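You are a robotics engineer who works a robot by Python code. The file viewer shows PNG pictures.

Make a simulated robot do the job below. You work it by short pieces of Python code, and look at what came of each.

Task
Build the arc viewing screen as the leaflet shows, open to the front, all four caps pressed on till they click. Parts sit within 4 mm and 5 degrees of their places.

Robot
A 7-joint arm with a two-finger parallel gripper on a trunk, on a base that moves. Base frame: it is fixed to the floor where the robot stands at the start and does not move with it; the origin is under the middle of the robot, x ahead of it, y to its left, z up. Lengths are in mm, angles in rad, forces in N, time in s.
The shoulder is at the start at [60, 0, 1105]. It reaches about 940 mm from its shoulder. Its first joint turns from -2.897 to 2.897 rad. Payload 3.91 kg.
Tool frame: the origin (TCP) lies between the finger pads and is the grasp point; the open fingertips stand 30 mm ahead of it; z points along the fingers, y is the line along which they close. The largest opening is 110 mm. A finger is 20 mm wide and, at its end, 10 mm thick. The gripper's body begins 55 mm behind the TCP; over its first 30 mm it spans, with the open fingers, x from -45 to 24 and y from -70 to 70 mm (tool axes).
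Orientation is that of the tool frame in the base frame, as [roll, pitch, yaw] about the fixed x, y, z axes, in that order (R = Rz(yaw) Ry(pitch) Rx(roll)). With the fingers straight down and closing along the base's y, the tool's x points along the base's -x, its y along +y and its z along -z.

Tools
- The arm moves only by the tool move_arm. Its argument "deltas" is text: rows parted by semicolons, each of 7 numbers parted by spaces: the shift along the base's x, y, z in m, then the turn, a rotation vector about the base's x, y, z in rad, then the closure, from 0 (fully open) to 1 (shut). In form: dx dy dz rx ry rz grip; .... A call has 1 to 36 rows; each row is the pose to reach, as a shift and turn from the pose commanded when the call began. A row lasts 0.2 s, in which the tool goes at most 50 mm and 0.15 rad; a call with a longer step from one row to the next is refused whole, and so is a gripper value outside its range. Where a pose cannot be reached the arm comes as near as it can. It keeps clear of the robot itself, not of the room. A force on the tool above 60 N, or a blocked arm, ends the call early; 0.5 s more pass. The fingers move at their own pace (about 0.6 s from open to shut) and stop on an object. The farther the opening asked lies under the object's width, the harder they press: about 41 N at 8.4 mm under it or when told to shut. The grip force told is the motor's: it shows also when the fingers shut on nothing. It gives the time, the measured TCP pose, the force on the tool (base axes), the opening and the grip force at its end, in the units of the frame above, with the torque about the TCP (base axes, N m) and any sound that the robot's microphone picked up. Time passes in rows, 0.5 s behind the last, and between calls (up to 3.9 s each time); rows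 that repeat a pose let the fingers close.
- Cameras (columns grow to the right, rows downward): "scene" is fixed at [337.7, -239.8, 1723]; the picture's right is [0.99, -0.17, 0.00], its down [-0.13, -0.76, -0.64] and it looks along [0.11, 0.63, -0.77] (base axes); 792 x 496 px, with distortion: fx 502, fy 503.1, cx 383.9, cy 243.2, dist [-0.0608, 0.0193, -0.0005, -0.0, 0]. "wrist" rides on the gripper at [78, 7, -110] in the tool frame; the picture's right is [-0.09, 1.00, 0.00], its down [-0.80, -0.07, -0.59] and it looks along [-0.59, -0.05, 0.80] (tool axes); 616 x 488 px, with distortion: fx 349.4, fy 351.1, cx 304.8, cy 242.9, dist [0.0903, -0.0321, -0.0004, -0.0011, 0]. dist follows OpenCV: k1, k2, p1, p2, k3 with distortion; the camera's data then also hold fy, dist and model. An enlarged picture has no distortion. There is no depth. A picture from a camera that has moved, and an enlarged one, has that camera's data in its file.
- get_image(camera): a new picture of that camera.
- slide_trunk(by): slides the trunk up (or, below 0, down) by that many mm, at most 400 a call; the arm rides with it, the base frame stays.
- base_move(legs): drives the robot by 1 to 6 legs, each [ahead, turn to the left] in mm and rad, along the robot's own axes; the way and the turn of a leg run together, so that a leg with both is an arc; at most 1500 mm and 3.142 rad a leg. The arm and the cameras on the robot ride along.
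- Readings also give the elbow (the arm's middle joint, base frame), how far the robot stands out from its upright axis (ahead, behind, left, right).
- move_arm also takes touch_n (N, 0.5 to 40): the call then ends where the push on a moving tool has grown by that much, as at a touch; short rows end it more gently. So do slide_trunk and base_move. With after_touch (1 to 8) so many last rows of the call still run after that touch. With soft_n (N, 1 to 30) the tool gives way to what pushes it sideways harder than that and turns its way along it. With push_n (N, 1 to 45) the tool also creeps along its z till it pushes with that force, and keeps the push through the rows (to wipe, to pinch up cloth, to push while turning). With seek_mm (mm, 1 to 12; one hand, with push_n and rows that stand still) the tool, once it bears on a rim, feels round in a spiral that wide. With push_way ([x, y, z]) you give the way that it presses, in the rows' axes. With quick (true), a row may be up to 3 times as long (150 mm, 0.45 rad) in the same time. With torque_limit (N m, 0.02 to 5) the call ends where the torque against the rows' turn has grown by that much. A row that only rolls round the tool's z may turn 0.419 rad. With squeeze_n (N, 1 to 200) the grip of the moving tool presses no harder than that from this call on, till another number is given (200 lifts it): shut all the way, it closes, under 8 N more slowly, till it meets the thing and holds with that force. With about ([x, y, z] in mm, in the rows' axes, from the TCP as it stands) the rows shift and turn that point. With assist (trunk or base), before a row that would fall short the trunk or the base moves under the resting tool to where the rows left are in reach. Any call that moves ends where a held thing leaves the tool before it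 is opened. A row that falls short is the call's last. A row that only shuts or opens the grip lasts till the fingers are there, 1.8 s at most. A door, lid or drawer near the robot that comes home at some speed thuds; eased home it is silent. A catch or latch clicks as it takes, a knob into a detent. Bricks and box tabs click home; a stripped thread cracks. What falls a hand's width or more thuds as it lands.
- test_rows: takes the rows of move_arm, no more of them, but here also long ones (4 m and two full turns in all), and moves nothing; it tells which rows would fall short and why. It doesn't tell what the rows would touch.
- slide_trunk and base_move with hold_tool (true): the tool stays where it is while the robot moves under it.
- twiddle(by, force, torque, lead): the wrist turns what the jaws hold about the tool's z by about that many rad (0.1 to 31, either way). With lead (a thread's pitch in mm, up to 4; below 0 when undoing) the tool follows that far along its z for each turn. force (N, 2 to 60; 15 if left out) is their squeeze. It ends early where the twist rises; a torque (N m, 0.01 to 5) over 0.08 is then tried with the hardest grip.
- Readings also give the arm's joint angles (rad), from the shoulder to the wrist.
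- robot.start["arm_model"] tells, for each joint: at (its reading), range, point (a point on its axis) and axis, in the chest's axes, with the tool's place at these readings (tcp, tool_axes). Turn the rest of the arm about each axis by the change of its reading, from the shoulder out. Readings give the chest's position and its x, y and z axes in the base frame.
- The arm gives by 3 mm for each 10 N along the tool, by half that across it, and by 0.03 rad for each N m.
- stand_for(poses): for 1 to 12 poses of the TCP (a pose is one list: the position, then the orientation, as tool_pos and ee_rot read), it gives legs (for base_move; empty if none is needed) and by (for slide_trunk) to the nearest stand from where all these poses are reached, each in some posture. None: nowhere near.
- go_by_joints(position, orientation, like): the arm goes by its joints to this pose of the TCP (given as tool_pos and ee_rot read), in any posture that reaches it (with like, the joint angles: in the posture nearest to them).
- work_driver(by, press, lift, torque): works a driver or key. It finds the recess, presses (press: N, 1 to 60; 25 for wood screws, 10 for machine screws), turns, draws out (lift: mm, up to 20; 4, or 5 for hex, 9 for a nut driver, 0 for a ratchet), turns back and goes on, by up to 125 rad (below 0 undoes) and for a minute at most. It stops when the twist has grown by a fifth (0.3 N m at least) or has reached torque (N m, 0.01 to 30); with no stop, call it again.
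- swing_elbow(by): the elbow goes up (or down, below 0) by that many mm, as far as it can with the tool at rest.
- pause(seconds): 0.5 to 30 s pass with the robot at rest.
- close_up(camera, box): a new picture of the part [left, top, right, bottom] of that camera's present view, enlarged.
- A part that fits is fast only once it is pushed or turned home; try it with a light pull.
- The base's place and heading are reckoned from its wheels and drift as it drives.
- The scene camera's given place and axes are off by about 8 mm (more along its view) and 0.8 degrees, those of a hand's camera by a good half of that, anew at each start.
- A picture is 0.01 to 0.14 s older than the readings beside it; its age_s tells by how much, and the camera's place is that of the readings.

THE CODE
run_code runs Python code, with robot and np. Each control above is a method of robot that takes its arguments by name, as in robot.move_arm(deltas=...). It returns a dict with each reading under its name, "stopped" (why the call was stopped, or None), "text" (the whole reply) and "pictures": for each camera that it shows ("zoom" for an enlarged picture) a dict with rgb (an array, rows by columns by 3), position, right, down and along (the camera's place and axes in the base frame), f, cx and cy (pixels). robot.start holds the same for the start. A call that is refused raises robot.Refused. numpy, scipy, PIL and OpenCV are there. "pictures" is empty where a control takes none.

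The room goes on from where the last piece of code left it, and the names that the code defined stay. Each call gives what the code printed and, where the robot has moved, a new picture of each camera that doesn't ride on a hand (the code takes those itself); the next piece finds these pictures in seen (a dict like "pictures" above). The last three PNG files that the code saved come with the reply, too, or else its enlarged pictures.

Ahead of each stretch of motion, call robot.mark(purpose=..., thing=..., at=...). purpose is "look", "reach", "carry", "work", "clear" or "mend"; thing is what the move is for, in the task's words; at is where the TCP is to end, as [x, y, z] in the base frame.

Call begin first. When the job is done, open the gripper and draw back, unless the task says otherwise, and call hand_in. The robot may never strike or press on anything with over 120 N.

Request:
begin()

```text
The code runs in /workdir/runs/start0.
time_s: 0.0
tool_pos: [364.9, -45.6, 1226.0]
ee_rot: [3.141, 0.0, 3.141]
wrist_force: [0.4, -0.9, -0.5]
torque: [-0.03, 0.01, 0.03]
finger_gap: 110.1
grip_force: 0.0
joint angles: [-0.108, -0.208, -0.215, 2.033, -0.045, 1.311, -0.091]
elbow: [19.6, -12.5, 1484.4]
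trunk travel left (down, up): [-550.0, 60.0]
robot x, y, heading: [-1.6, -1.3, 0.002]
stands out: [410.0, 250.0, 276.0, 258.0]
chest position: [0.2, 0.5, 1105.4]
chest axes: [[1.0, 0.0, 0.0], [0.0, 1.0, -0.0001], [0.0, 0.0001, 1.0]]
at 0 s; pictures: scene
```

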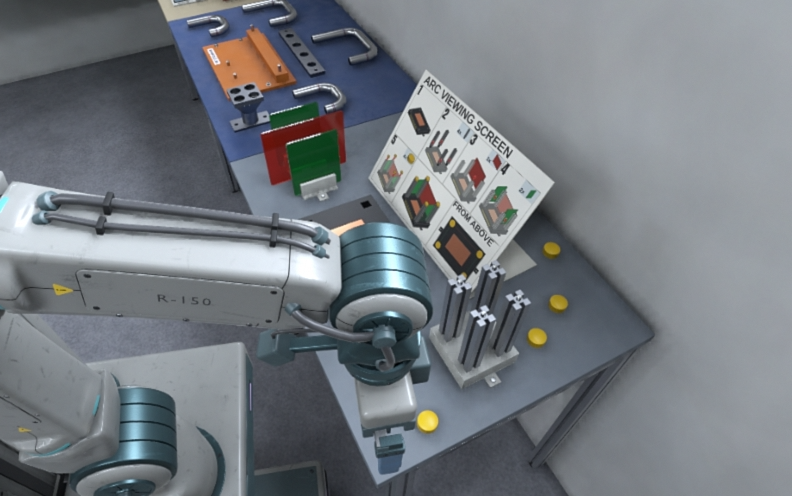

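```python
from PIL import Image
print(robot.start.keys())
print(robot.start['arm_model'])
def save(p,name):
    Image.fromarray(p['rgb']).save(name)
r=robot.close_up(camera='scene',box=[360,60,570,290]); 
print(r['pictures'].keys()); p=r['pictures']['zoom']; print({k:v for k,v in p.items() if k!='rgb'}, p['rgb'].shape); save(p,'a.png')
r=robot.close_up(camera='scene',box=[410,230,590,440]); save(r['pictures']['zoom'],'b.png')
r=robot.get_image(camera='wrist'); p=r['pictures']['wrist']; save(p,'c.png'); print({k:v for k,v in p.items() if k!='rgb'})
```

```text
dict_keys(['stopped', 'text', 'time_s', 'tool_pos', 'ee_rot', 'wrist_force', 'torque', 'finger_gap', 'grip_force', 'joint angles', 'elbow', 'trunk travel left (down, up)', 'robot x, y, heading', 'stands out', 'chest position', 'chest axes', 'pictures', 'arm_model'])
{'at': [-0.10786, -0.20717, -0.21398, 2.03383, -0.0452, 1.31057, -0.08988], 'range': [[-2.86234, 2.86234], [-1.46608, 2.05949], [-2.56563, 2.56563], [0.03491, 2.56563], [-2.86234, 2.86234], [-2.00713, 2.00713], [-3.00197, 3.00197]], 'point': [[60.0, -0.1, -159.9], [60.0, -0.1, 0.1], [36.7, -2.6, 111.6], [19.1, -12.6, 379.5], [136.4, -24.9, 387.2], [365.4, -45.6, 326.0], [365.4, -45.6, 256.0]], 'axis': [[0.0, 0.0001, -1.0], [-0.1076, 0.9942, 0.0001], [-0.2046, -0.0222, 0.9786], [0.1014, 0.9939, 0.0437], [0.9624, -0.0869, -0.2572], [0.0899, 0.9959, 0.0001], [0.0001, 0.0001, -1.0]], 'slides': [False, False, False, False, False, False, False], 'tcp': [365.5, -45.5, 121.0], 'tool_axes': [[-1.0, 0.0001, -0.0001], [0.0001, 1.0, 0.0001], [0.0001, 0.0001, -1.0]]}
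dict_keys(['zoom'])
{'position': array([ 337.7, -239.8, 1723. ]), 'right': array([ 0.9854, -0.1704,  0.    ]), 'down': array([-0.1308, -0.7563, -0.641 ]), 'along': array([ 0.1092,  0.6316, -0.7676]), 'f': 1074.5, 'cx': 219.5, 'cy': 397.1, 'age_s': 0.046} (498, 792, 3)
{'position': array([ 289.7,  -37.6, 1334.5]), 'right': array([0.0878, 0.9961, 0.0014]), 'down': array([ 0.801 , -0.0714,  0.5943]), 'along': array([ 0.5921, -0.0511, -0.8043]), 'f': 349.4, 'cx': 304.8, 'cy': 242.9, 'fy': 351.1, 'dist': array([ 0.0903, -0.0321, -0.0004, -0.0011,  0.    ]), 'model': 'radial', 'age_s': 0.044}
at 0 s; pictures: a.png, b.png, c.png
```

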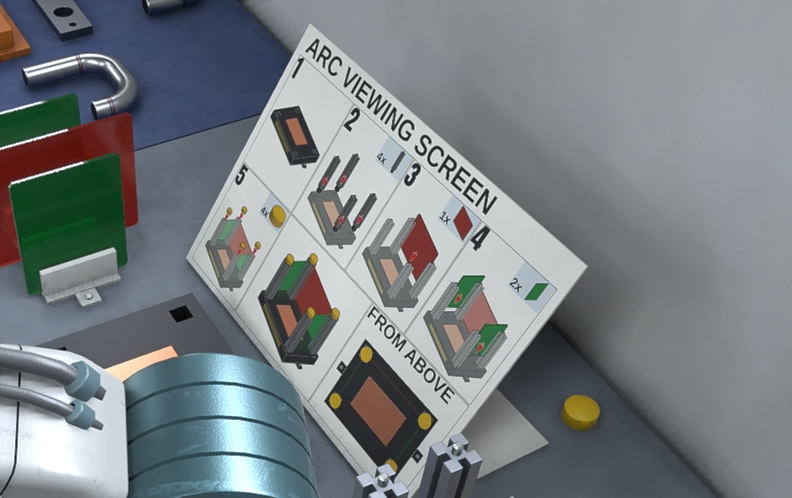

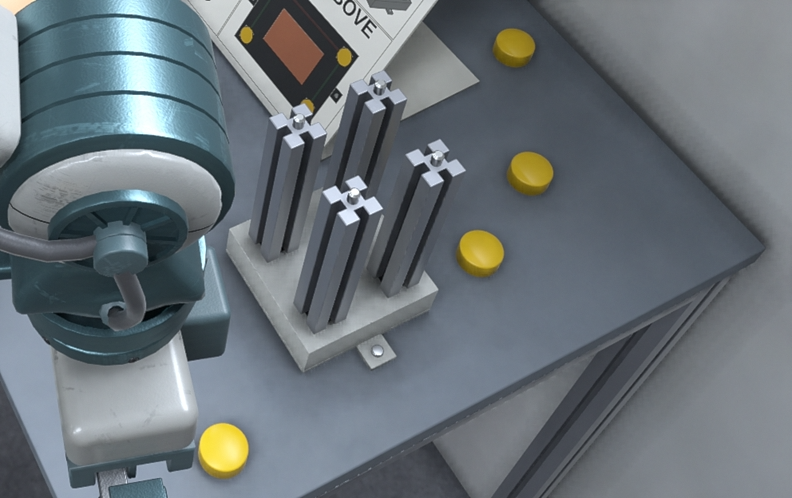

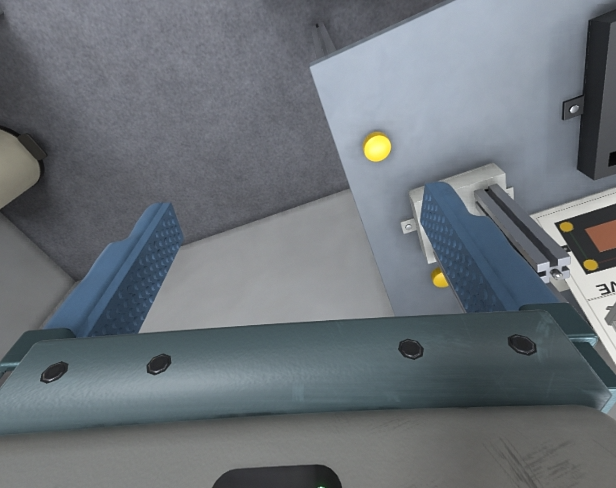

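```python
r=robot.close_up(camera='scene',box=[395,85,505,185]); save(r['pictures']['zoom'],'a.png')
r=robot.close_up(camera='scene',box=[440,140,550,245]); save(r['pictures']['zoom'],'b.png')
r=robot.close_up(camera='scene',box=[365,135,475,240]); save(r['pictures']['zoom'],'c.png')
```

```text
at 0 s; pictures: a.png, b.png, c.png
```

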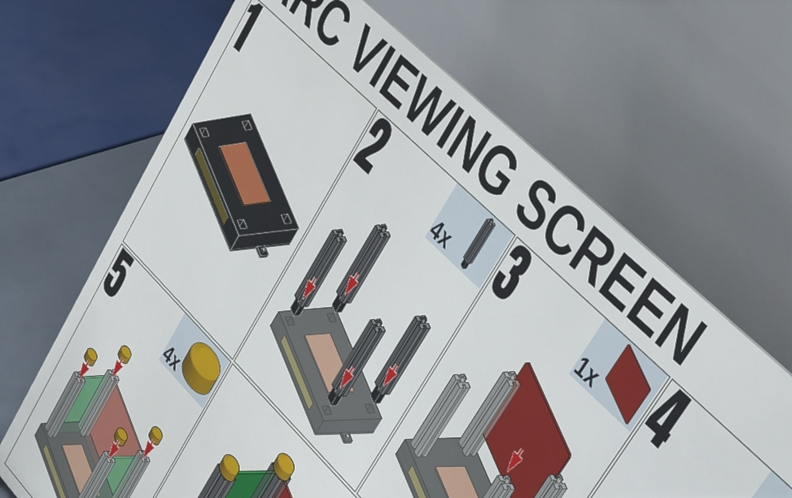

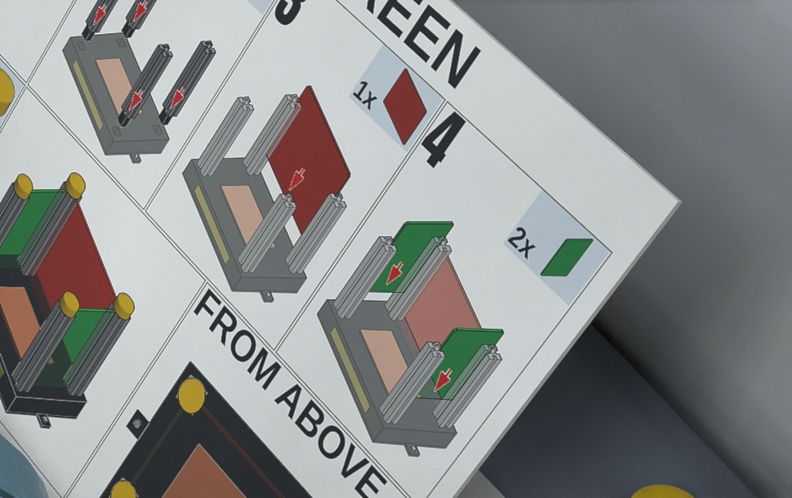

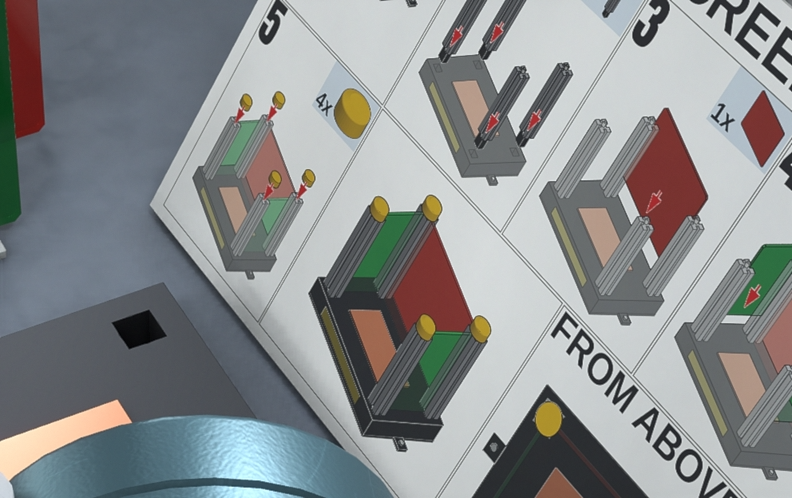

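```python
r=robot.close_up(camera='scene',box=[245,95,375,215]); save(r['pictures']['zoom'],'a.png')
r=robot.close_up(camera='scene',box=[420,200,510,290]); save(r['pictures']['zoom'],'b.png')
r=robot.close_up(camera='scene',box=[430,255,540,335]); save(r['pictures']['zoom'],'c.png')
```

```text
at 0 s; pictures: a.png, b.png, c.png
```

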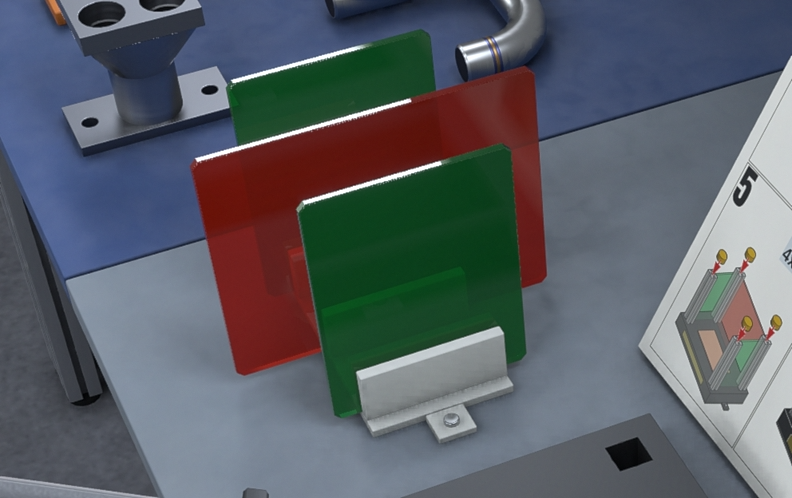

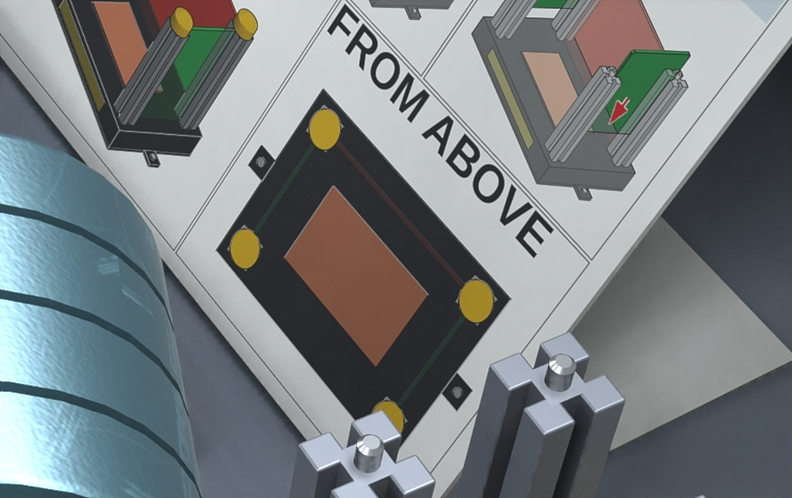

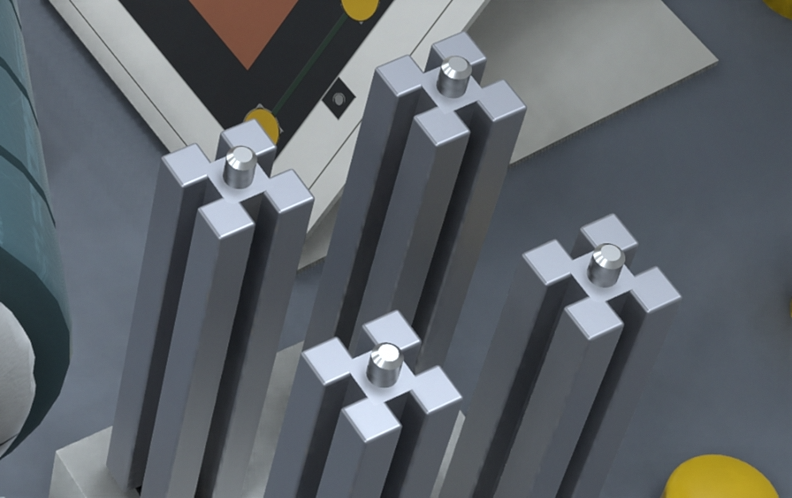

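```python
import cv2
from scipy.spatial.transform import Rotation as Rot
from scipy.optimize import least_squares
def K(p): return np.array([[p['f'],0,p['cx']],[0,p.get('fy',p['f']),p['cy']],[0,0,1.]])
def D(p): return np.array(p.get('dist',np.zeros(5)),float)
def CR(p): 
    M=np.array([p['right'],p['down'],p['along']],float).T
    u,s,vt=np.linalg.svd(M); return u@vt
def ray(p,uv):
    n=cv2.undistortPoints(np.array([[uv]],float),K(p),D(p))[0,0]
    d=CR(p)@np.array([n[0],n[1],1.]); return np.array(p['position'],float),d/np.linalg.norm(d)
def onz(p,uv,z):
    o,d=ray(p,uv); return o+d*(z-o[2])/d[2]
def proj(p,X):
    X=np.atleast_2d(np.array(X,float)); Xc=(X-p['position'])@CR(p)
    uv,_=cv2.projectPoints(Xc,np.zeros(3),np.zeros(3),K(p),D(p)); return uv[:,0,:]
def tri(obs):
    A=np.zeros((3,3));b=np.zeros(3);rs=[]
    for p,uv in obs:
        o,d=ray(p,uv);M=np.eye(3)-np.outer(d,d);A+=M;b+=M@o;rs.append((o,M))
    X=np.linalg.solve(A,b); return X,[round(float(np.linalg.norm(M@(X-o))),2) for o,M in rs]
np.set_printoptions(precision=3,suppress=True)
S0=robot.get_image(camera='scene')['pictures']['scene']
W0=robot.get_image(camera='wrist')['pictures']['wrist']
def zoom(cam,box,name=None):
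    p=robot.close_up(camera=cam,box=[int(v) for v in box])['pictures']['zoom']
    if name: save(p,name)
    return p
for a,b in [((428,420),(377,146)),((378,480),(310,66)),((493,380),(408,227))]:
    print(tri([(S0,a),(W0,b)]))
Z0a=zoom('wrist',[470,0,616,200],'a.png')
Z0b=zoom('wrist',[470,170,616,300],'b.png')
Z0c=zoom('wrist',[340,110,500,300],'c.png')
print({k:v for k,v in Z0a.items() if k!='rgb'},Z0a['rgb'].shape)
```

```text
(array([456.597,  37.245, 926.142]), [2.38, 2.38])
(array([363.408, -37.822, 927.438]), [0.32, 0.32])
(array([583.641,  87.967, 917.163]), [2.79, 2.79])
{'position': array([ 289.7,  -37.6, 1334.5]), 'right': array([0.088, 0.996, 0.001]), 'down': array([ 0.801, -0.071,  0.594]), 'along': array([ 0.592, -0.051, -0.804]), 'f': 893.4, 'cx': -149.7, 'cy': 591.4, 'age_s': 0.044} (488, 616, 3)
at 0 s; pictures: a.png, b.png, c.png
```

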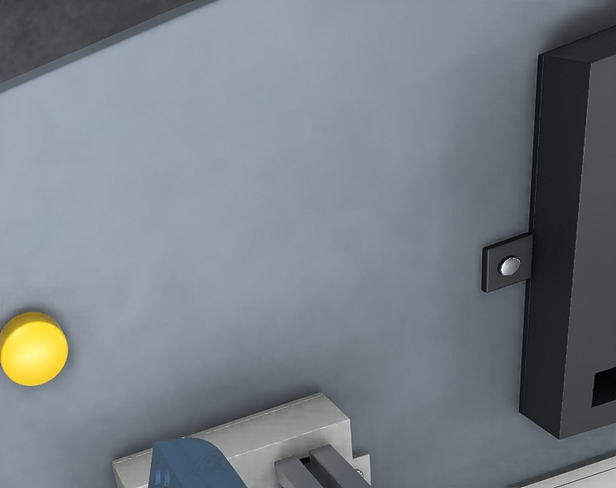

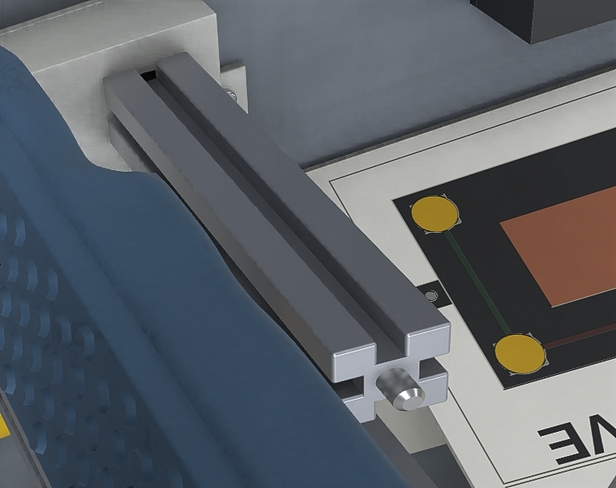

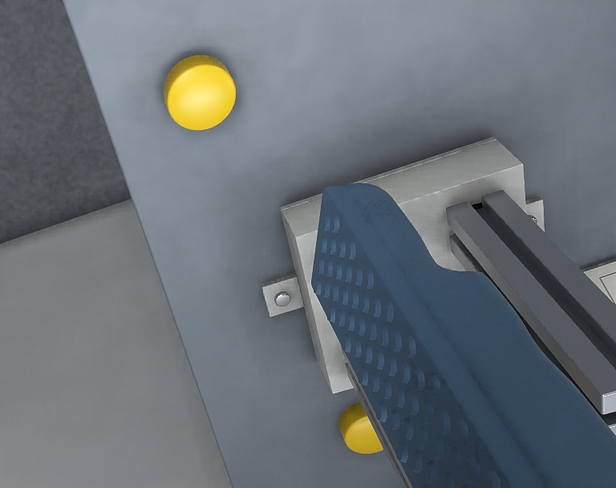

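```python
SP=zoom('scene',[430,255,540,335])
SR=zoom('scene',[245,95,375,215])
print('post pin', tri([(SP,(240,155)),(Z0b,(409,401))]))
zt=918
for n,uv in dict(corner=(378,480),corner2=(654,334),capA=(428,420),capB=(537,336),capC=(558,301),capD=(551,248),tabL=(230,163),leafL=(369,177),stand=(536,265)).items():
    print(n,onz(S0,uv,zt))
for n,uv in dict(p1=(240,155),p2=(456,66),p3=(386,353),p4=(608,254)).items():
    print(n,onz(SP,uv,1075))
for z in (950,960):
  print('base corner',onz(SR,(650,414),z),'hole',onz(SR,(629,454),z))
  print('wrist base corners',onz(Z0a,(591,63),z),onz(Z0a,(559,438),z),'hole',onz(Z0a,(595,374),z),onz(Z0a,(591,407),z))
print('base bottom',onz(Z0a,(539,55),zt),onz(Z0a,(519,412),zt))
print('rack screw',onz(SR,(451,419),zt+4))
print('panels bottom', onz(SR,(335,418),zt+6),onz(SR,(526,360),zt+6),onz(SR,(238,378),zt+6),onz(SR,(548,282),zt+6))
```

```text
post pin (array([ 533.133,  182.676, 1087.095]), [5.9, 5.9])
corner [363.996 -35.25  918.   ]
corner2 [906.079 122.945 918.   ]
capA [459.202  42.235 918.   ]
capB [689.696 158.357 918.   ]
capC [757.061 223.391 918.   ]
capD [793.519 350.31  918.   ]
tabL [126.979 735.805 918.   ]
leafL [452.194 627.823 918.   ]
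stand [746.262 313.405 918.   ]
p1 [ 536.375  197.758 1075.   ]
p2 [ 599.846  215.864 1075.   ]
p3 [ 555.675  134.204 1075.   ]
p4 [ 618.963  152.63  1075.   ]
base corner [443.681 537.133 950.   ] hole [428.339 509.804 950.   ]
wrist base corners [353.342 234.487 950.   ] [512.367 281.564 950.   ] hole [480.531 285.606 950.   ] [497.181 290.32  950.   ]
base corner [442.31  527.082 960.   ] hole [427.167 500.106 960.   ]
wrist base corners [351.687 227.411 960.   ] [506.576 273.263 960.   ] hole [475.568 277.2   960.   ] [491.785 281.791 960.   ]
base bottom [353.908 235.171 918.   ] [514.061 282.425 918.   ]
rack screw [339.407 580.029 922.   ]
panels bottom [276.934 589.571 924.   ] [385.274 617.592 924.   ] [225.529 630.448 924.   ] [405.557 680.957 924.   ]
at 0 s; pictures: 016_zoom.png, 017_zoom.png
```

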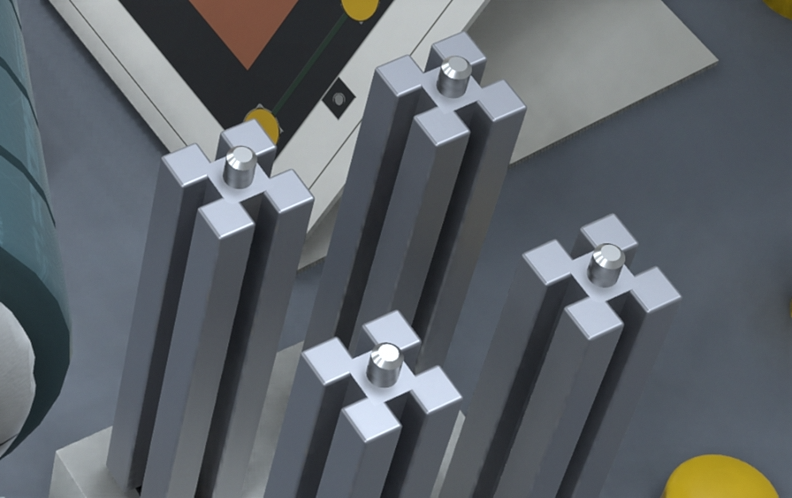

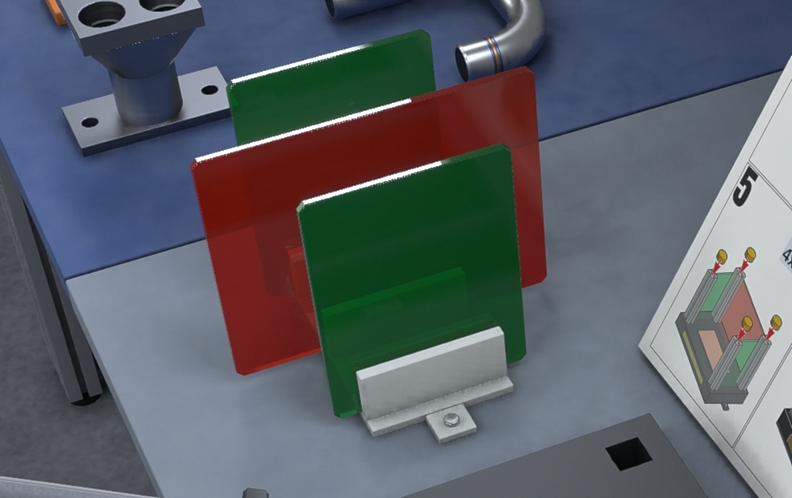

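```python
th=np.radians(16.3)
U=np.array([np.cos(th),np.sin(th),0]);V=np.array([-np.sin(th),np.cos(th),0])
def ori(a): # a: heading of the side opposite the camera
    return [np.pi,0,float((np.pi+a+np.pi)%(2*np.pi)-np.pi)]
poses=[[793,350,950]+ori(th),[793,350,1000]+ori(th),[300,707,1040]+ori(th),[300,707,1120]+ori(th),[459,42,950]+ori(th),[428,505,1220]+ori(th),[460,395,1220]+ori(th+np.pi/2),[365,260,1080]+ori(th),[615,140,1060]+ori(th)]
r=robot.stand_for(poses=poses);print(r['text'])
for z in (880,920,945):
    print(z,onz(S0,(243,343),z),onz(S0,(85,364),z),onz(S0,(252,490),z))
for z in (150,250,350):
    print(z,onz(S0,(322,461),z),onz(S0,(256,470),z),onz(S0,(328,495),z))
print('legs',onz(S0,(536,466),0),onz(S0,(235,191),0),onz(W0,(318,24),0))
zoom('scene',[0,280,420,496],'a.png');zoom('scene',[330,380,600,496],'b.png');zoom('wrist',[230,0,400,120],'c.png')
```

```text
legs: [[0.0, 0.927], [375.0, 0.0], [0.0, -0.927]]
by: -200.0
880 [153.684 257.729 880.   ] [-139.216  260.799  880.   ] [167.363  -7.921 880.   ]
920 [162.415 234.121 920.   ] [-116.586  237.046  920.   ] [175.445 -18.923 920.   ]
945 [167.872 219.367 945.   ] [-102.443  222.2    945.   ] [180.497 -25.8   945.   ]
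150 [230.983 242.226 150.   ] [ 32.646 248.111 150.   ] [238.776 143.178 150.   ]
250 [237.767 211.582 250.   ] [ 52.04  217.093 250.   ] [245.065 118.831 250.   ]
350 [244.551 180.938 350.   ] [ 71.433 186.075 350.   ] [251.354  94.484 350.   ]
legs [915.004 148.864   0.   ] [ -83.082 1632.318    0.   ] [416.091  -4.209   0.   ]
at 0 s; pictures: scene, a.png, b.png, c.png
```

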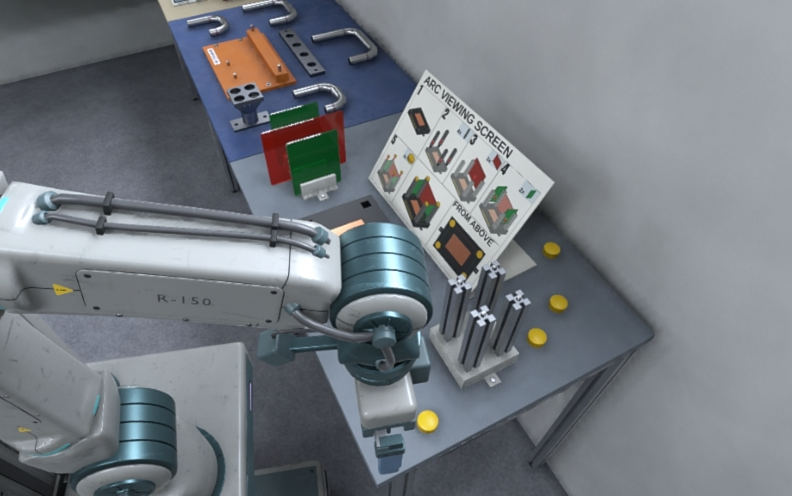

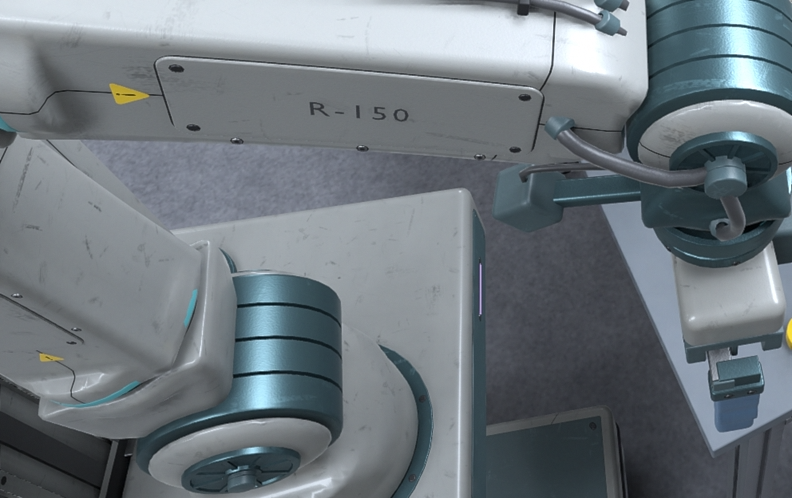

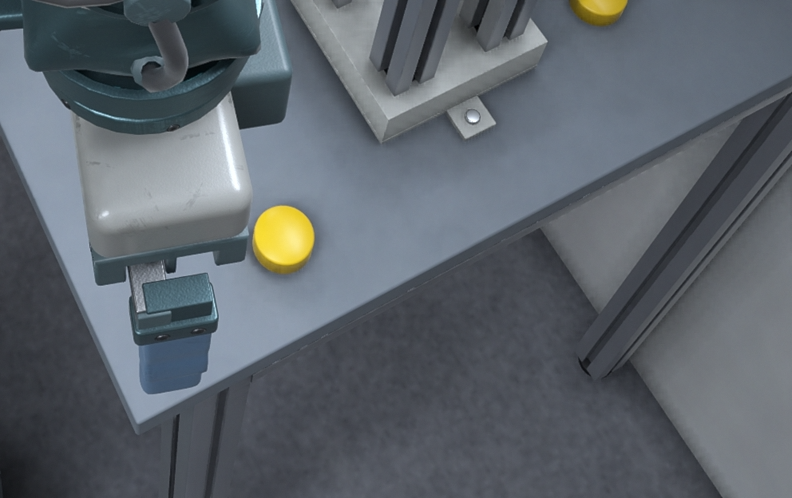

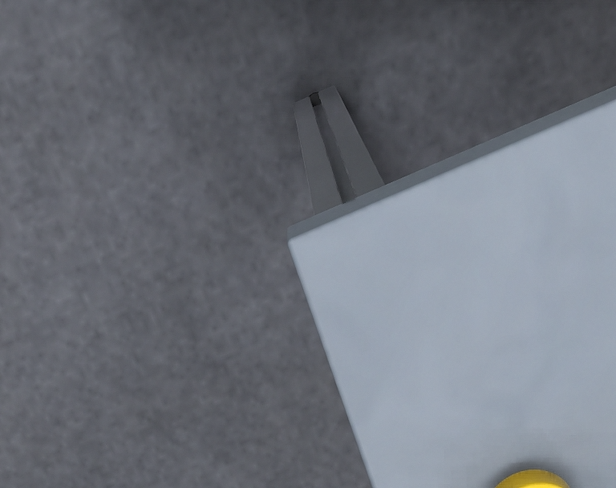

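```python
Sb=zoom('scene',[350,440,440,496],'a.png');Wc=zoom('wrist',[290,10,360,80],'b.png')
Sa=zoom('scene',[330,380,600,496]);Wa=zoom('wrist',[230,0,400,120])
def az(p,uv):
    o,d=ray(p,uv);return np.degrees(np.arctan2(d[1],d[0]))
print([az(Wa,q) for q in [(295,103),(314,203),(335,87),(383,183)]])
print([az(Sa,q) for q in [(160,430),(160,495),(178,420),(215,400),(207,495),(250,380),(236,495)]])
```

```text
[np.float64(5.152723044121038), np.float64(6.245367227691824), np.float64(21.4806164196485), np.float64(23.498590293590567)]
[np.float64(79.71015888252786), np.float64(79.63795246107502), np.float64(77.06525289489136), np.float64(71.98299782342333), np.float64(71.55639503463914), np.float64(67.64516516464143), np.float64(66.71719847533497)]
at 0 s; pictures: a.png, b.png
```

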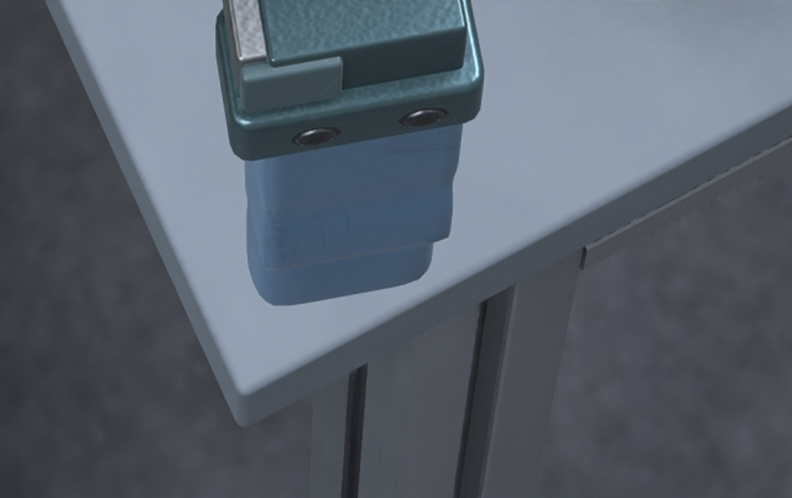

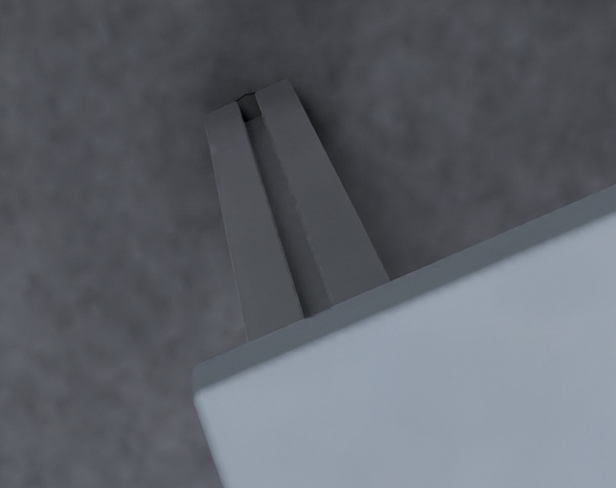

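```python
cur=np.array(robot.start['tool_pos'])
for R_,z in [(680,950),(700,950),(715,950),(730,950),(680,1040),(700,1040),(680,1110),(700,1110),(260,1060),(290,1060),(290,950),(260,950)]:
    d=(np.array([60+R_,0,z])-cur)/1000
    r=robot.test_rows(deltas=f"{d[0]} {d[1]} {d[2]} 0 0 0 0");print(R_,z,r['text'])
# leaflet plane
BL=onz(S0,(369,177),918); 
print(BL, onz(Z0b,(301,171),918))
for z in (1100,1120,1140,1160): 
    a=onz(S0,(427,69),z);b=onz(S0,(555,182),z);print(z,a,b,a@U,a@V,b@U,b@V,np.linalg.norm(a-b))
```

```text
680 950 every row is in reach
700 950 every row is in reach
715 950 every row is in reach
730 950 every row is in reach
680 1040 every row is in reach
700 1040 every row is in reach
680 1110 every row is in reach
700 1110 every row is in reach
260 1060 every row is in reach
290 1060 every row is in reach
290 950 every row is in reach
260 950 would fall short: row 1 (row 1: joint 4 at its end (1 is at the shoulder); short by 36.0 mm and 0.0 rad; the last pose is in reach with the trunk moved by -100.0 mm; with assist the robot looks for a place from which the rows are in reach)
[452.194 627.823 918.   ] [577.225 244.302 918.   ]
1100 [ 612.561  768.578 1100.   ] [ 756.931  362.143 1100.   ] 803.6538494315861 565.7601645955338 828.148022677412 135.14168995061706 431.3145432610768
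1120 [ 603.737  736.207 1120.   ] [ 743.473  342.819 1120.   ] 786.0990667949642 537.1661799658795 809.8069102415662 120.37173339945123 417.4681694806249
1140 [ 594.914  703.835 1140.   ] [ 730.014  323.495 1140.   ] 768.5442841583423 508.5721953362249 791.4657978057204 105.60177684828543 403.6217957001728
1160 [ 586.09   671.463 1160.   ] [ 716.556  304.171 1160.   ] 750.9895015217205 479.97821070657056 773.1246853698747 90.83182029711938 389.7754219197211
at 0 s; pictures: scene
```

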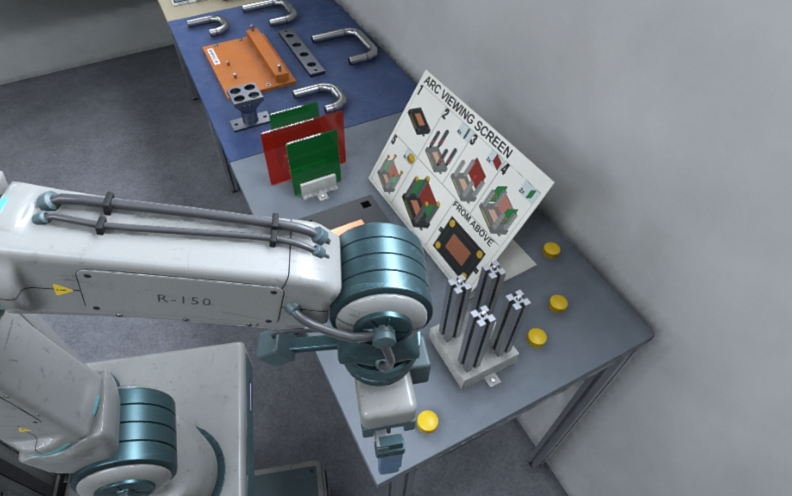

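```python
print('wall',[onz(S0,q,0)@U for q in [(520,420),(570,495)]],[onz(W0,q,0)@U for q in [(183,245),(349,189)]])
robot.mark(purpose='reach',thing='posts',at=[440,103,1226])
r=robot.base_move(legs=[[0,0.32],[85,0]]);print(r['text']);last=r
W1=robot.get_image(camera='wrist')['pictures']['wrist'];save(W1,'a.png')
```

```text
wall [np.float64(963.4181583301156), np.float64(963.6759096812269)] [np.float64(988.789459964472), np.float64(991.1188156243169)]
time_s: 2.4
tool_pos: [444.1, 100.9, 1225.7]
ee_rot: [3.139, 0.001, -2.82]
wrist_force: [-0.7, 0.6, 0.0]
torque: [-0.01, -0.03, -0.02]
finger_gap: 110.1
grip_force: 0.0
joint angles: [-0.108, -0.208, -0.213, 2.035, -0.045, 1.311, -0.089]
elbow: [105.8, 22.9, 1487.6]
trunk travel left (down, up): [-550.0, 60.0]
robot x, y, heading: [86.2, 26.3, 0.32]
stands out: [411.0, 250.0, 276.0, 258.0]
chest position: [83.0, 28.6, 1105.4]
chest axes: [[0.9487, 0.3162, -0.0005], [-0.3162, 0.9487, -0.0001], [0.0005, 0.0002, 1.0]]
at 2 s; pictures: scene, a.png
```

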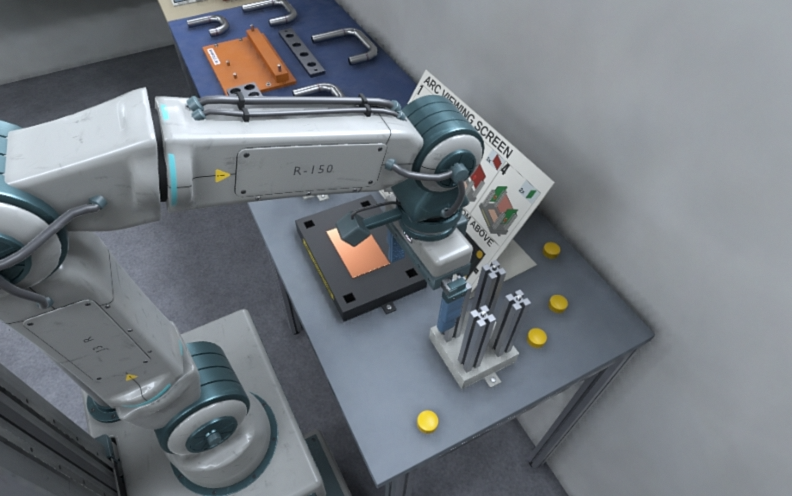

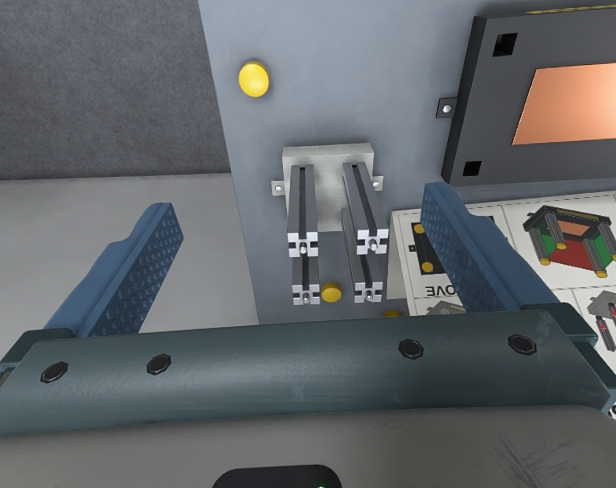

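```python
def TR(r): return Rot.from_euler('xyz',r['ee_rot']).as_matrix()
def wz(box,name=None):
    p=zoom('wrist',box,name); p['tp']=np.array(last['tool_pos']);p['tR']=TR(last);p['cam']='w';return p
def sz(box,name=None):
    p=zoom('scene',box,name);p['cam']='s';return p
def wi(name=None):
    p=robot.get_image(camera='wrist')['pictures']['wrist'];p['tp']=np.array(last['tool_pos']);p['tR']=TR(last);p['cam']='w'
    if name: save(p,name)
    return p
A1=wz([280,220,400,315],'a.png')
A2=wz([430,10,560,113],'b.png')
A3=wz([425,95,555,198],'c.png')
```

```text
at 2 s; pictures: a.png, b.png, c.png
```

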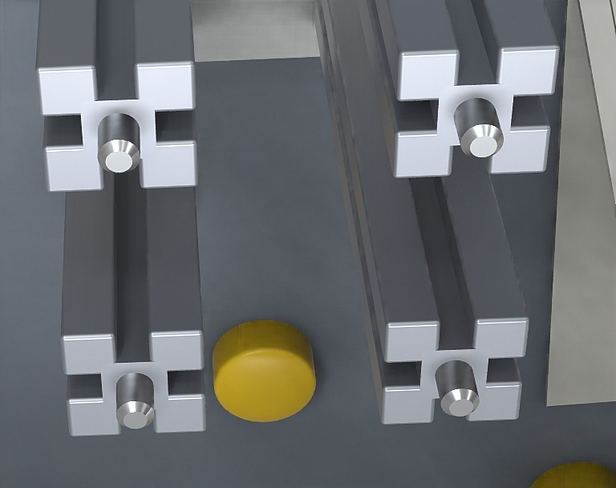

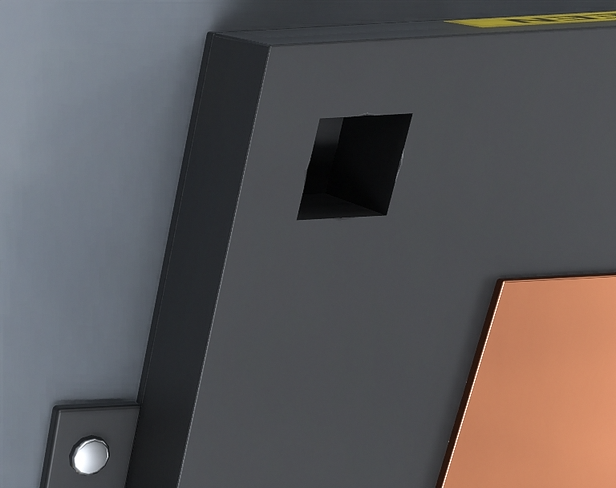

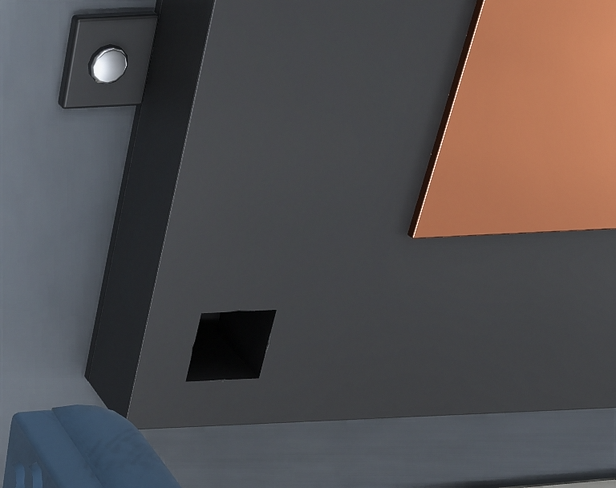

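```python
SB=sz([280,205,450,325],'a.png')
F1=wz([120,185,223,267],'b.png')
F2=wz([395,165,498,247],'c.png')
```

```text
at 2 s; pictures: a.png, b.png, c.png
```

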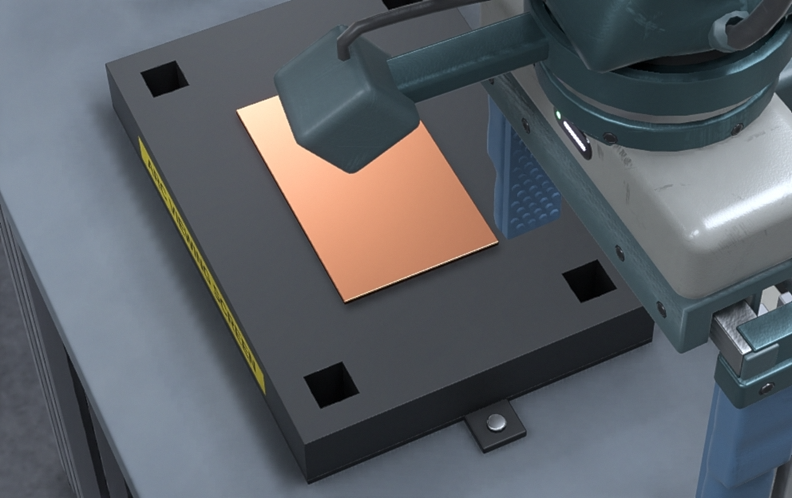

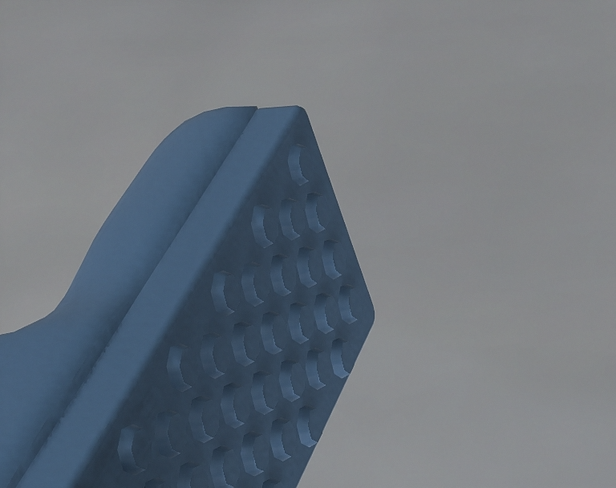

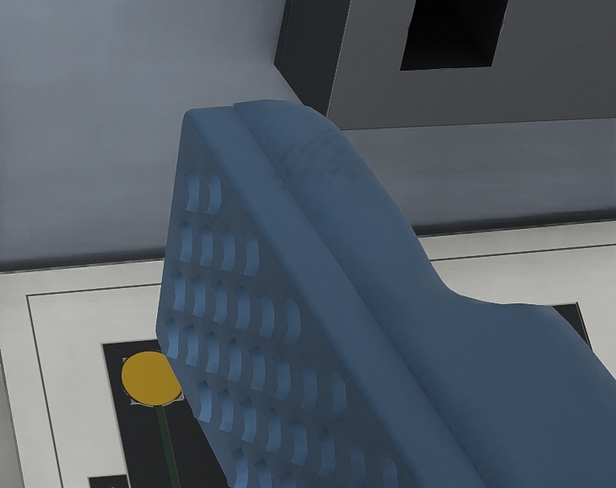

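```python
def intool(p):
    return p['tR'].T@(p['position']-p['tp']), p['tR'].T@CR(p)
c0,Rc0=intool(F1);print(c0,Rc0)
for p,uv in [(F1,(303,105)),(F1,(376,316)),(F2,(185,110)),(F2,(155,333))]:
    o,d=ray(p,uv);o=p['tR'].T@(o-p['tp']);d=p['tR'].T@d
    print(o+d*(30-o[2])/d[2], o+d*(np.sign(d[1])*55-o[1])/d[1])
SP['cam']='s';S0['cam']='s';SR['cam']='s'
pins={'NL':((240,155),(483,146)),'FL':((456,66),(461,408)),'NR':((386,353),(119,162)),'FR':((608,254),(135,421))}
for n,(a,b) in pins.items(): print(n,tri([(SP,a),(A1,b)]))
for a,p,b in [((304,374),A2,(413,113)),((320,408),A2,(319,119)),((359,396),A2,(296,220)),((342,361),A2,(387,215)),((562,272),A3,(277,310)),((580,302),A3,(202,314)),((617,290),A3,(186,381)),((597,260),A3,(259,378)),((496,422),A3,(109,65))]:
    print(tri([(SB,a),(p,b)]))
for z in (1075,1080):
  c=[onz(A1,q,z) for q in [(37,67),(194,61),(197,186),(48,191)]];print(np.array(c),[np.linalg.norm(c[i]-c[i-1]) for i in range(4)])
```

```text
[  74.395    8.242 -109.753] [[-0.088 -0.802 -0.59 ]
 [ 0.996 -0.069 -0.055]
 [ 0.003 -0.593  0.805]]
[ -0.329 -59.476  30.   ] [  4.61  -55.     20.762]
[-20.17  -59.666  30.   ] [-13.673 -55.     20.398]
[-0.546 53.872 30.   ] [-2.398 55.    33.453]
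[-19.997  53.71   30.   ] [-22.674  55.     33.964]
NL (array([ 528.817,  180.64 , 1102.535]), [1.39, 1.39])
FL (array([ 590.569,  199.873, 1098.801]), [0.64, 0.64])
NR (array([ 550.821,  125.003, 1094.46 ]), [2.21, 2.21])
FR (array([ 611.689,  142.595, 1094.074]), [1.46, 1.46])
(array([360.21 , 301.14 , 924.988]), [8.47, 8.47])
(array([365.438, 281.326, 926.36 ]), [8.68, 8.68])
(array([383.365, 281.872, 933.191]), [8.58, 8.58])
(array([377.903, 296.864, 940.004]), [8.47, 8.47])
(array([ 467.57 ,  283.14 , 1007.463]), [3.06, 3.06])
(array([474.386, 273.707, 997.645]), [3.73, 3.73])
(array([492.521, 282.48 , 990.059]), [3.36, 3.36])
(array([ 484.344,  290.525, 1002.435]), [2.83, 2.83])
(array([438.871, 256.496, 939.719]), [6.85, 6.85])
[[ 550.494  111.049 1075.   ]
 [ 542.854  137.587 1075.   ]
 [ 569.847  145.205 1075.   ]
 [ 577.385  118.68  1075.   ]] [np.float64(27.952014431855137), np.float64(27.61557512860925), np.float64(28.047313033441966), np.float64(27.57555431325105)]
[[ 547.046  110.547 1080.   ]
 [ 539.552  136.575 1080.   ]
 [ 566.027  144.047 1080.   ]
 [ 573.42   118.031 1080.   ]] [np.float64(27.415301405129853), np.float64(27.085322149949317), np.float64(27.508770156455817), np.float64(27.046069783426727)]
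at 2 s; pictures: none, as the robot has not moved
```

```python
def RD(a): return Rot.from_euler('xyz',[np.pi,0,np.pi+a]).as_matrix()
def G(gap): return float(np.clip(1-gap/110,0,1))
cmd={'p':np.array(last['tool_pos']),'R':RD(0.3217),'g':0.0}
LOG=[]
def show(r):
    print('t',r['time_s'],'pos',r['tool_pos'],'rot',r['ee_rot'],'F',r['wrist_force'],'T',r['torque'],'gap',r['finger_gap'],'gf',r['grip_force'],'stopped:',r['stopped'])
    known=('time_s','tool_pos','ee_rot','wrist_force','torque','finger_gap','grip_force','joint angles','elbow','trunk travel','robot x','stands out','chest')
    for l in r['text'].split('\n'):
        if not l.startswith(known): print('  |',l)
def plan(wps,step=36,rstep=0.12,blend=25,ease=True):
    # wps: list of (pos, R or None, grip or None)
    P=[cmd['p']];Rs=[cmd['R']];Gs=[cmd['g']]
    for w in wps:
        P.append(np.array(w[0],float));Rs.append(Rs[-1] if len(w)<2 or w[1] is None else w[1]);Gs.append(Gs[-1] if len(w)<3 or w[2] is None else w[2])
    T=[0]
    for i in range(1,len(P)):
        a=Rot.from_matrix(Rs[i]@Rs[i-1].T).magnitude()
        T.append(T[-1]+max(np.linalg.norm(P[i]-P[i-1])/step,a/rstep,1e-3))
    def lin(t):
        t=min(max(t,0),T[-1]);i=min(max(np.searchsorted(T,t),1),len(T)-1);f=(t-T[i-1])/(T[i]-T[i-1])
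        rv=Rot.from_matrix(Rs[i]@Rs[i-1].T).as_rotvec()
        return P[i-1]+f*(P[i]-P[i-1]),Rot.from_rotvec(rv*f).as_matrix()@Rs[i-1],Gs[i-1]+f*(Gs[i]-Gs[i-1])
    def at(t):
        p,R,g=lin(t)
        for i in range(1,len(T)-1):
            b=min(blend/step,(T[i]-T[i-1])/2,(T[i+1]-T[i])/2)
            if b>0 and abs(t-T[i])<b:
                s=(t-T[i]+b)/(2*b);p=(1-s)**2*lin(T[i]-b)[0]+2*s*(1-s)*P[i]+s*s*lin(T[i]+b)[0]
        return p,R,g
    if ease and T[-1]>1.5:
        n=int(np.ceil(T[-1]+1.1));w=np.ones(n);w[0]=.5;w[-1]=.4
    else:
        n=int(np.ceil(T[-1]-1e-6));n=max(n,1);w=np.ones(n)
    ts=np.cumsum(w)/w.sum()*T[-1]
    return [at(t) for t in ts]
def rows(ps):
    return '; '.join(' '.join(f'{v:.5f}' for v in [*((p-cmd['p'])/1000),*Rot.from_matrix(R@cmd['R'].T).as_rotvec(),g]) for p,R,g in ps)
def run(ps,**kw):
    global last
    r=robot.move_arm(deltas=rows(ps),**kw);last=r
    cmd['p'],cmd['R'],cmd['g']=ps[-1][0].copy(),ps[-1][1].copy(),ps[-1][2]
    if r['stopped'] or 'push_n' in kw or 'soft_n' in kw:
        cmd['p']=np.array(r['tool_pos'],float)
        if 'soft_n' in kw or Rot.from_matrix(TR(r)@cmd['R'].T).magnitude()>0.03: cmd['R']=TR(r)
    LOG.append((cmd['p'].copy(),cmd['R'].copy(),r['tool_pos'],r['ee_rot']))
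    show(r);print('  cmd',cmd['p'],'rot err deg',np.degrees(Rot.from_matrix(TR(r)@cmd['R'].T).as_rotvec()));return r
def go(wps,step=36,rstep=0.12,blend=25,ease=True,**kw): return run(plan(wps,step,rstep,blend,ease),**kw)
def grip(g,**kw): return run([(cmd['p'],cmd['R'],g)],**kw)
c=np.array([onz(A1,pins[n][1],1092) for n in pins]);print(c)
robot.mark(purpose='reach',thing='post',at=[528,178,1150])
r=go([([528,178,1150],RD(np.radians(16)),G(46))])
print(r['pictures'].keys())
W2=wi('a.png');print(intool(W2)[0])
```

```text
[[ 537.208  186.292 1092.   ]
 [ 597.462  203.856 1092.   ]
 [ 554.878  126.972 1092.   ]
 [ 615.273  144.302 1092.   ]]
t 3.8 pos [528.2, 179.5, 1150.8] rot [3.14, 0.002, -2.859] F [-1.0, -0.8, -0.5] T [0.01, 0.0, 0.02] gap 46.1 gf 0.1 stopped: None
  | joints allow a turn about the tool's z of: [2.967, -2.967]
  cmd [ 528.  178. 1150.] rot err deg [ 0.119 -0.085  0.191]
dict_keys([])
[  77.658    8.831 -108.442]
at 4 s; pictures: scene, a.png
```

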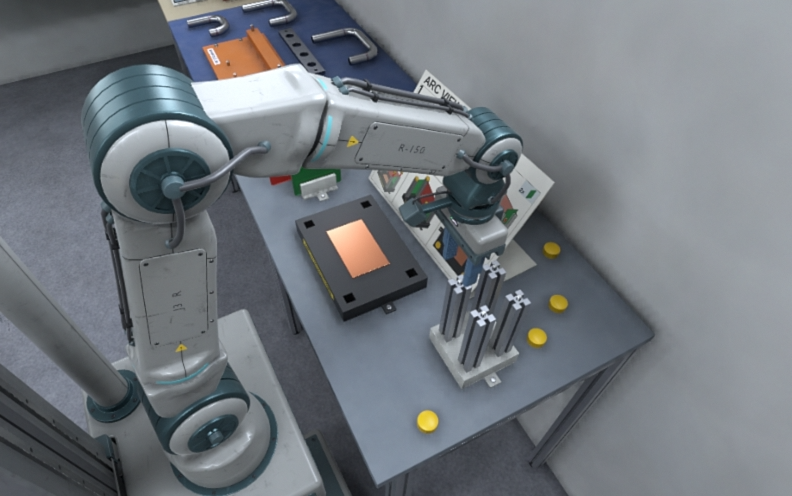

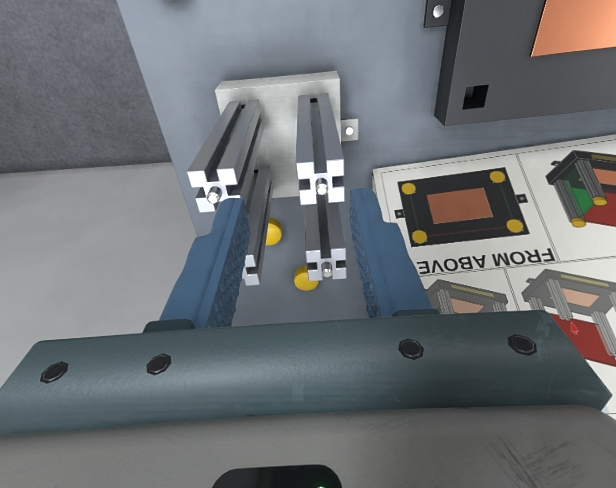

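```python
B1=wz([270,140,373,222],'a.png')
B2=wz([170,150,360,300],'b.png')
B3=wz([400,0,570,135],'c.png')
print(B1['position'],B2['position'],W2['position'],intool(W2)[1])
```

```text
[ 451.   166.1 1259.1] [ 451.   166.1 1259.1] [ 451.   166.1 1259.1] [[-0.088 -0.8   -0.593]
 [ 0.996 -0.07  -0.053]
 [ 0.001 -0.595  0.803]]
at 4 s; pictures: a.png, b.png, c.png
```

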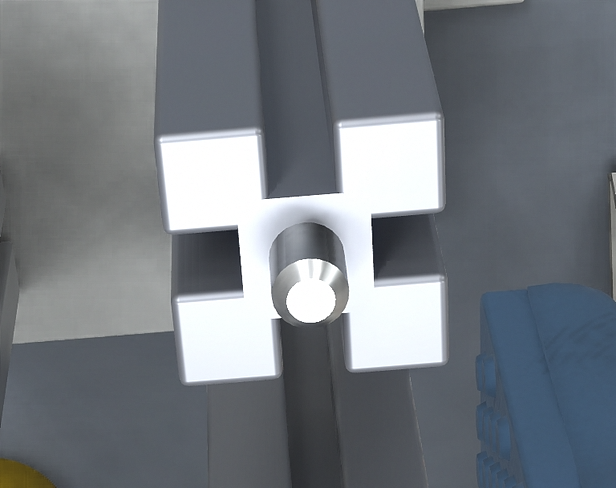

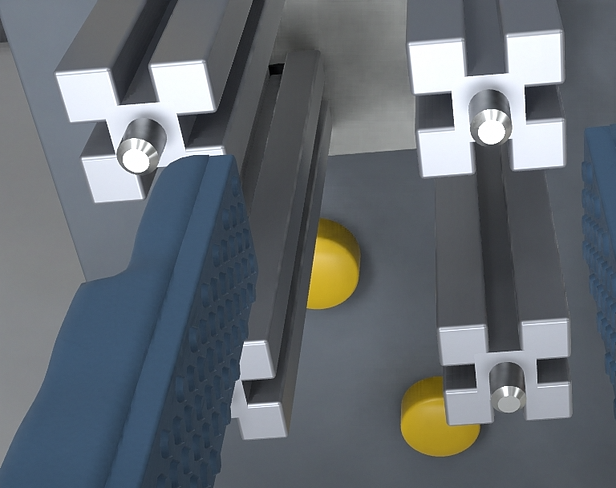

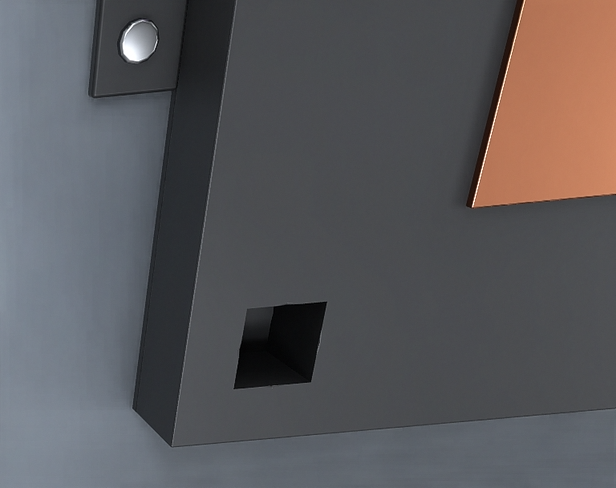

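```python
B4=wz([200,50,380,192],'a.png')
SB2=sz([285,185,445,325],'b.png')
SH=sz([420,250,560,400],'c.png')
```

```text
at 4 s; pictures: a.png, b.png, c.png
```

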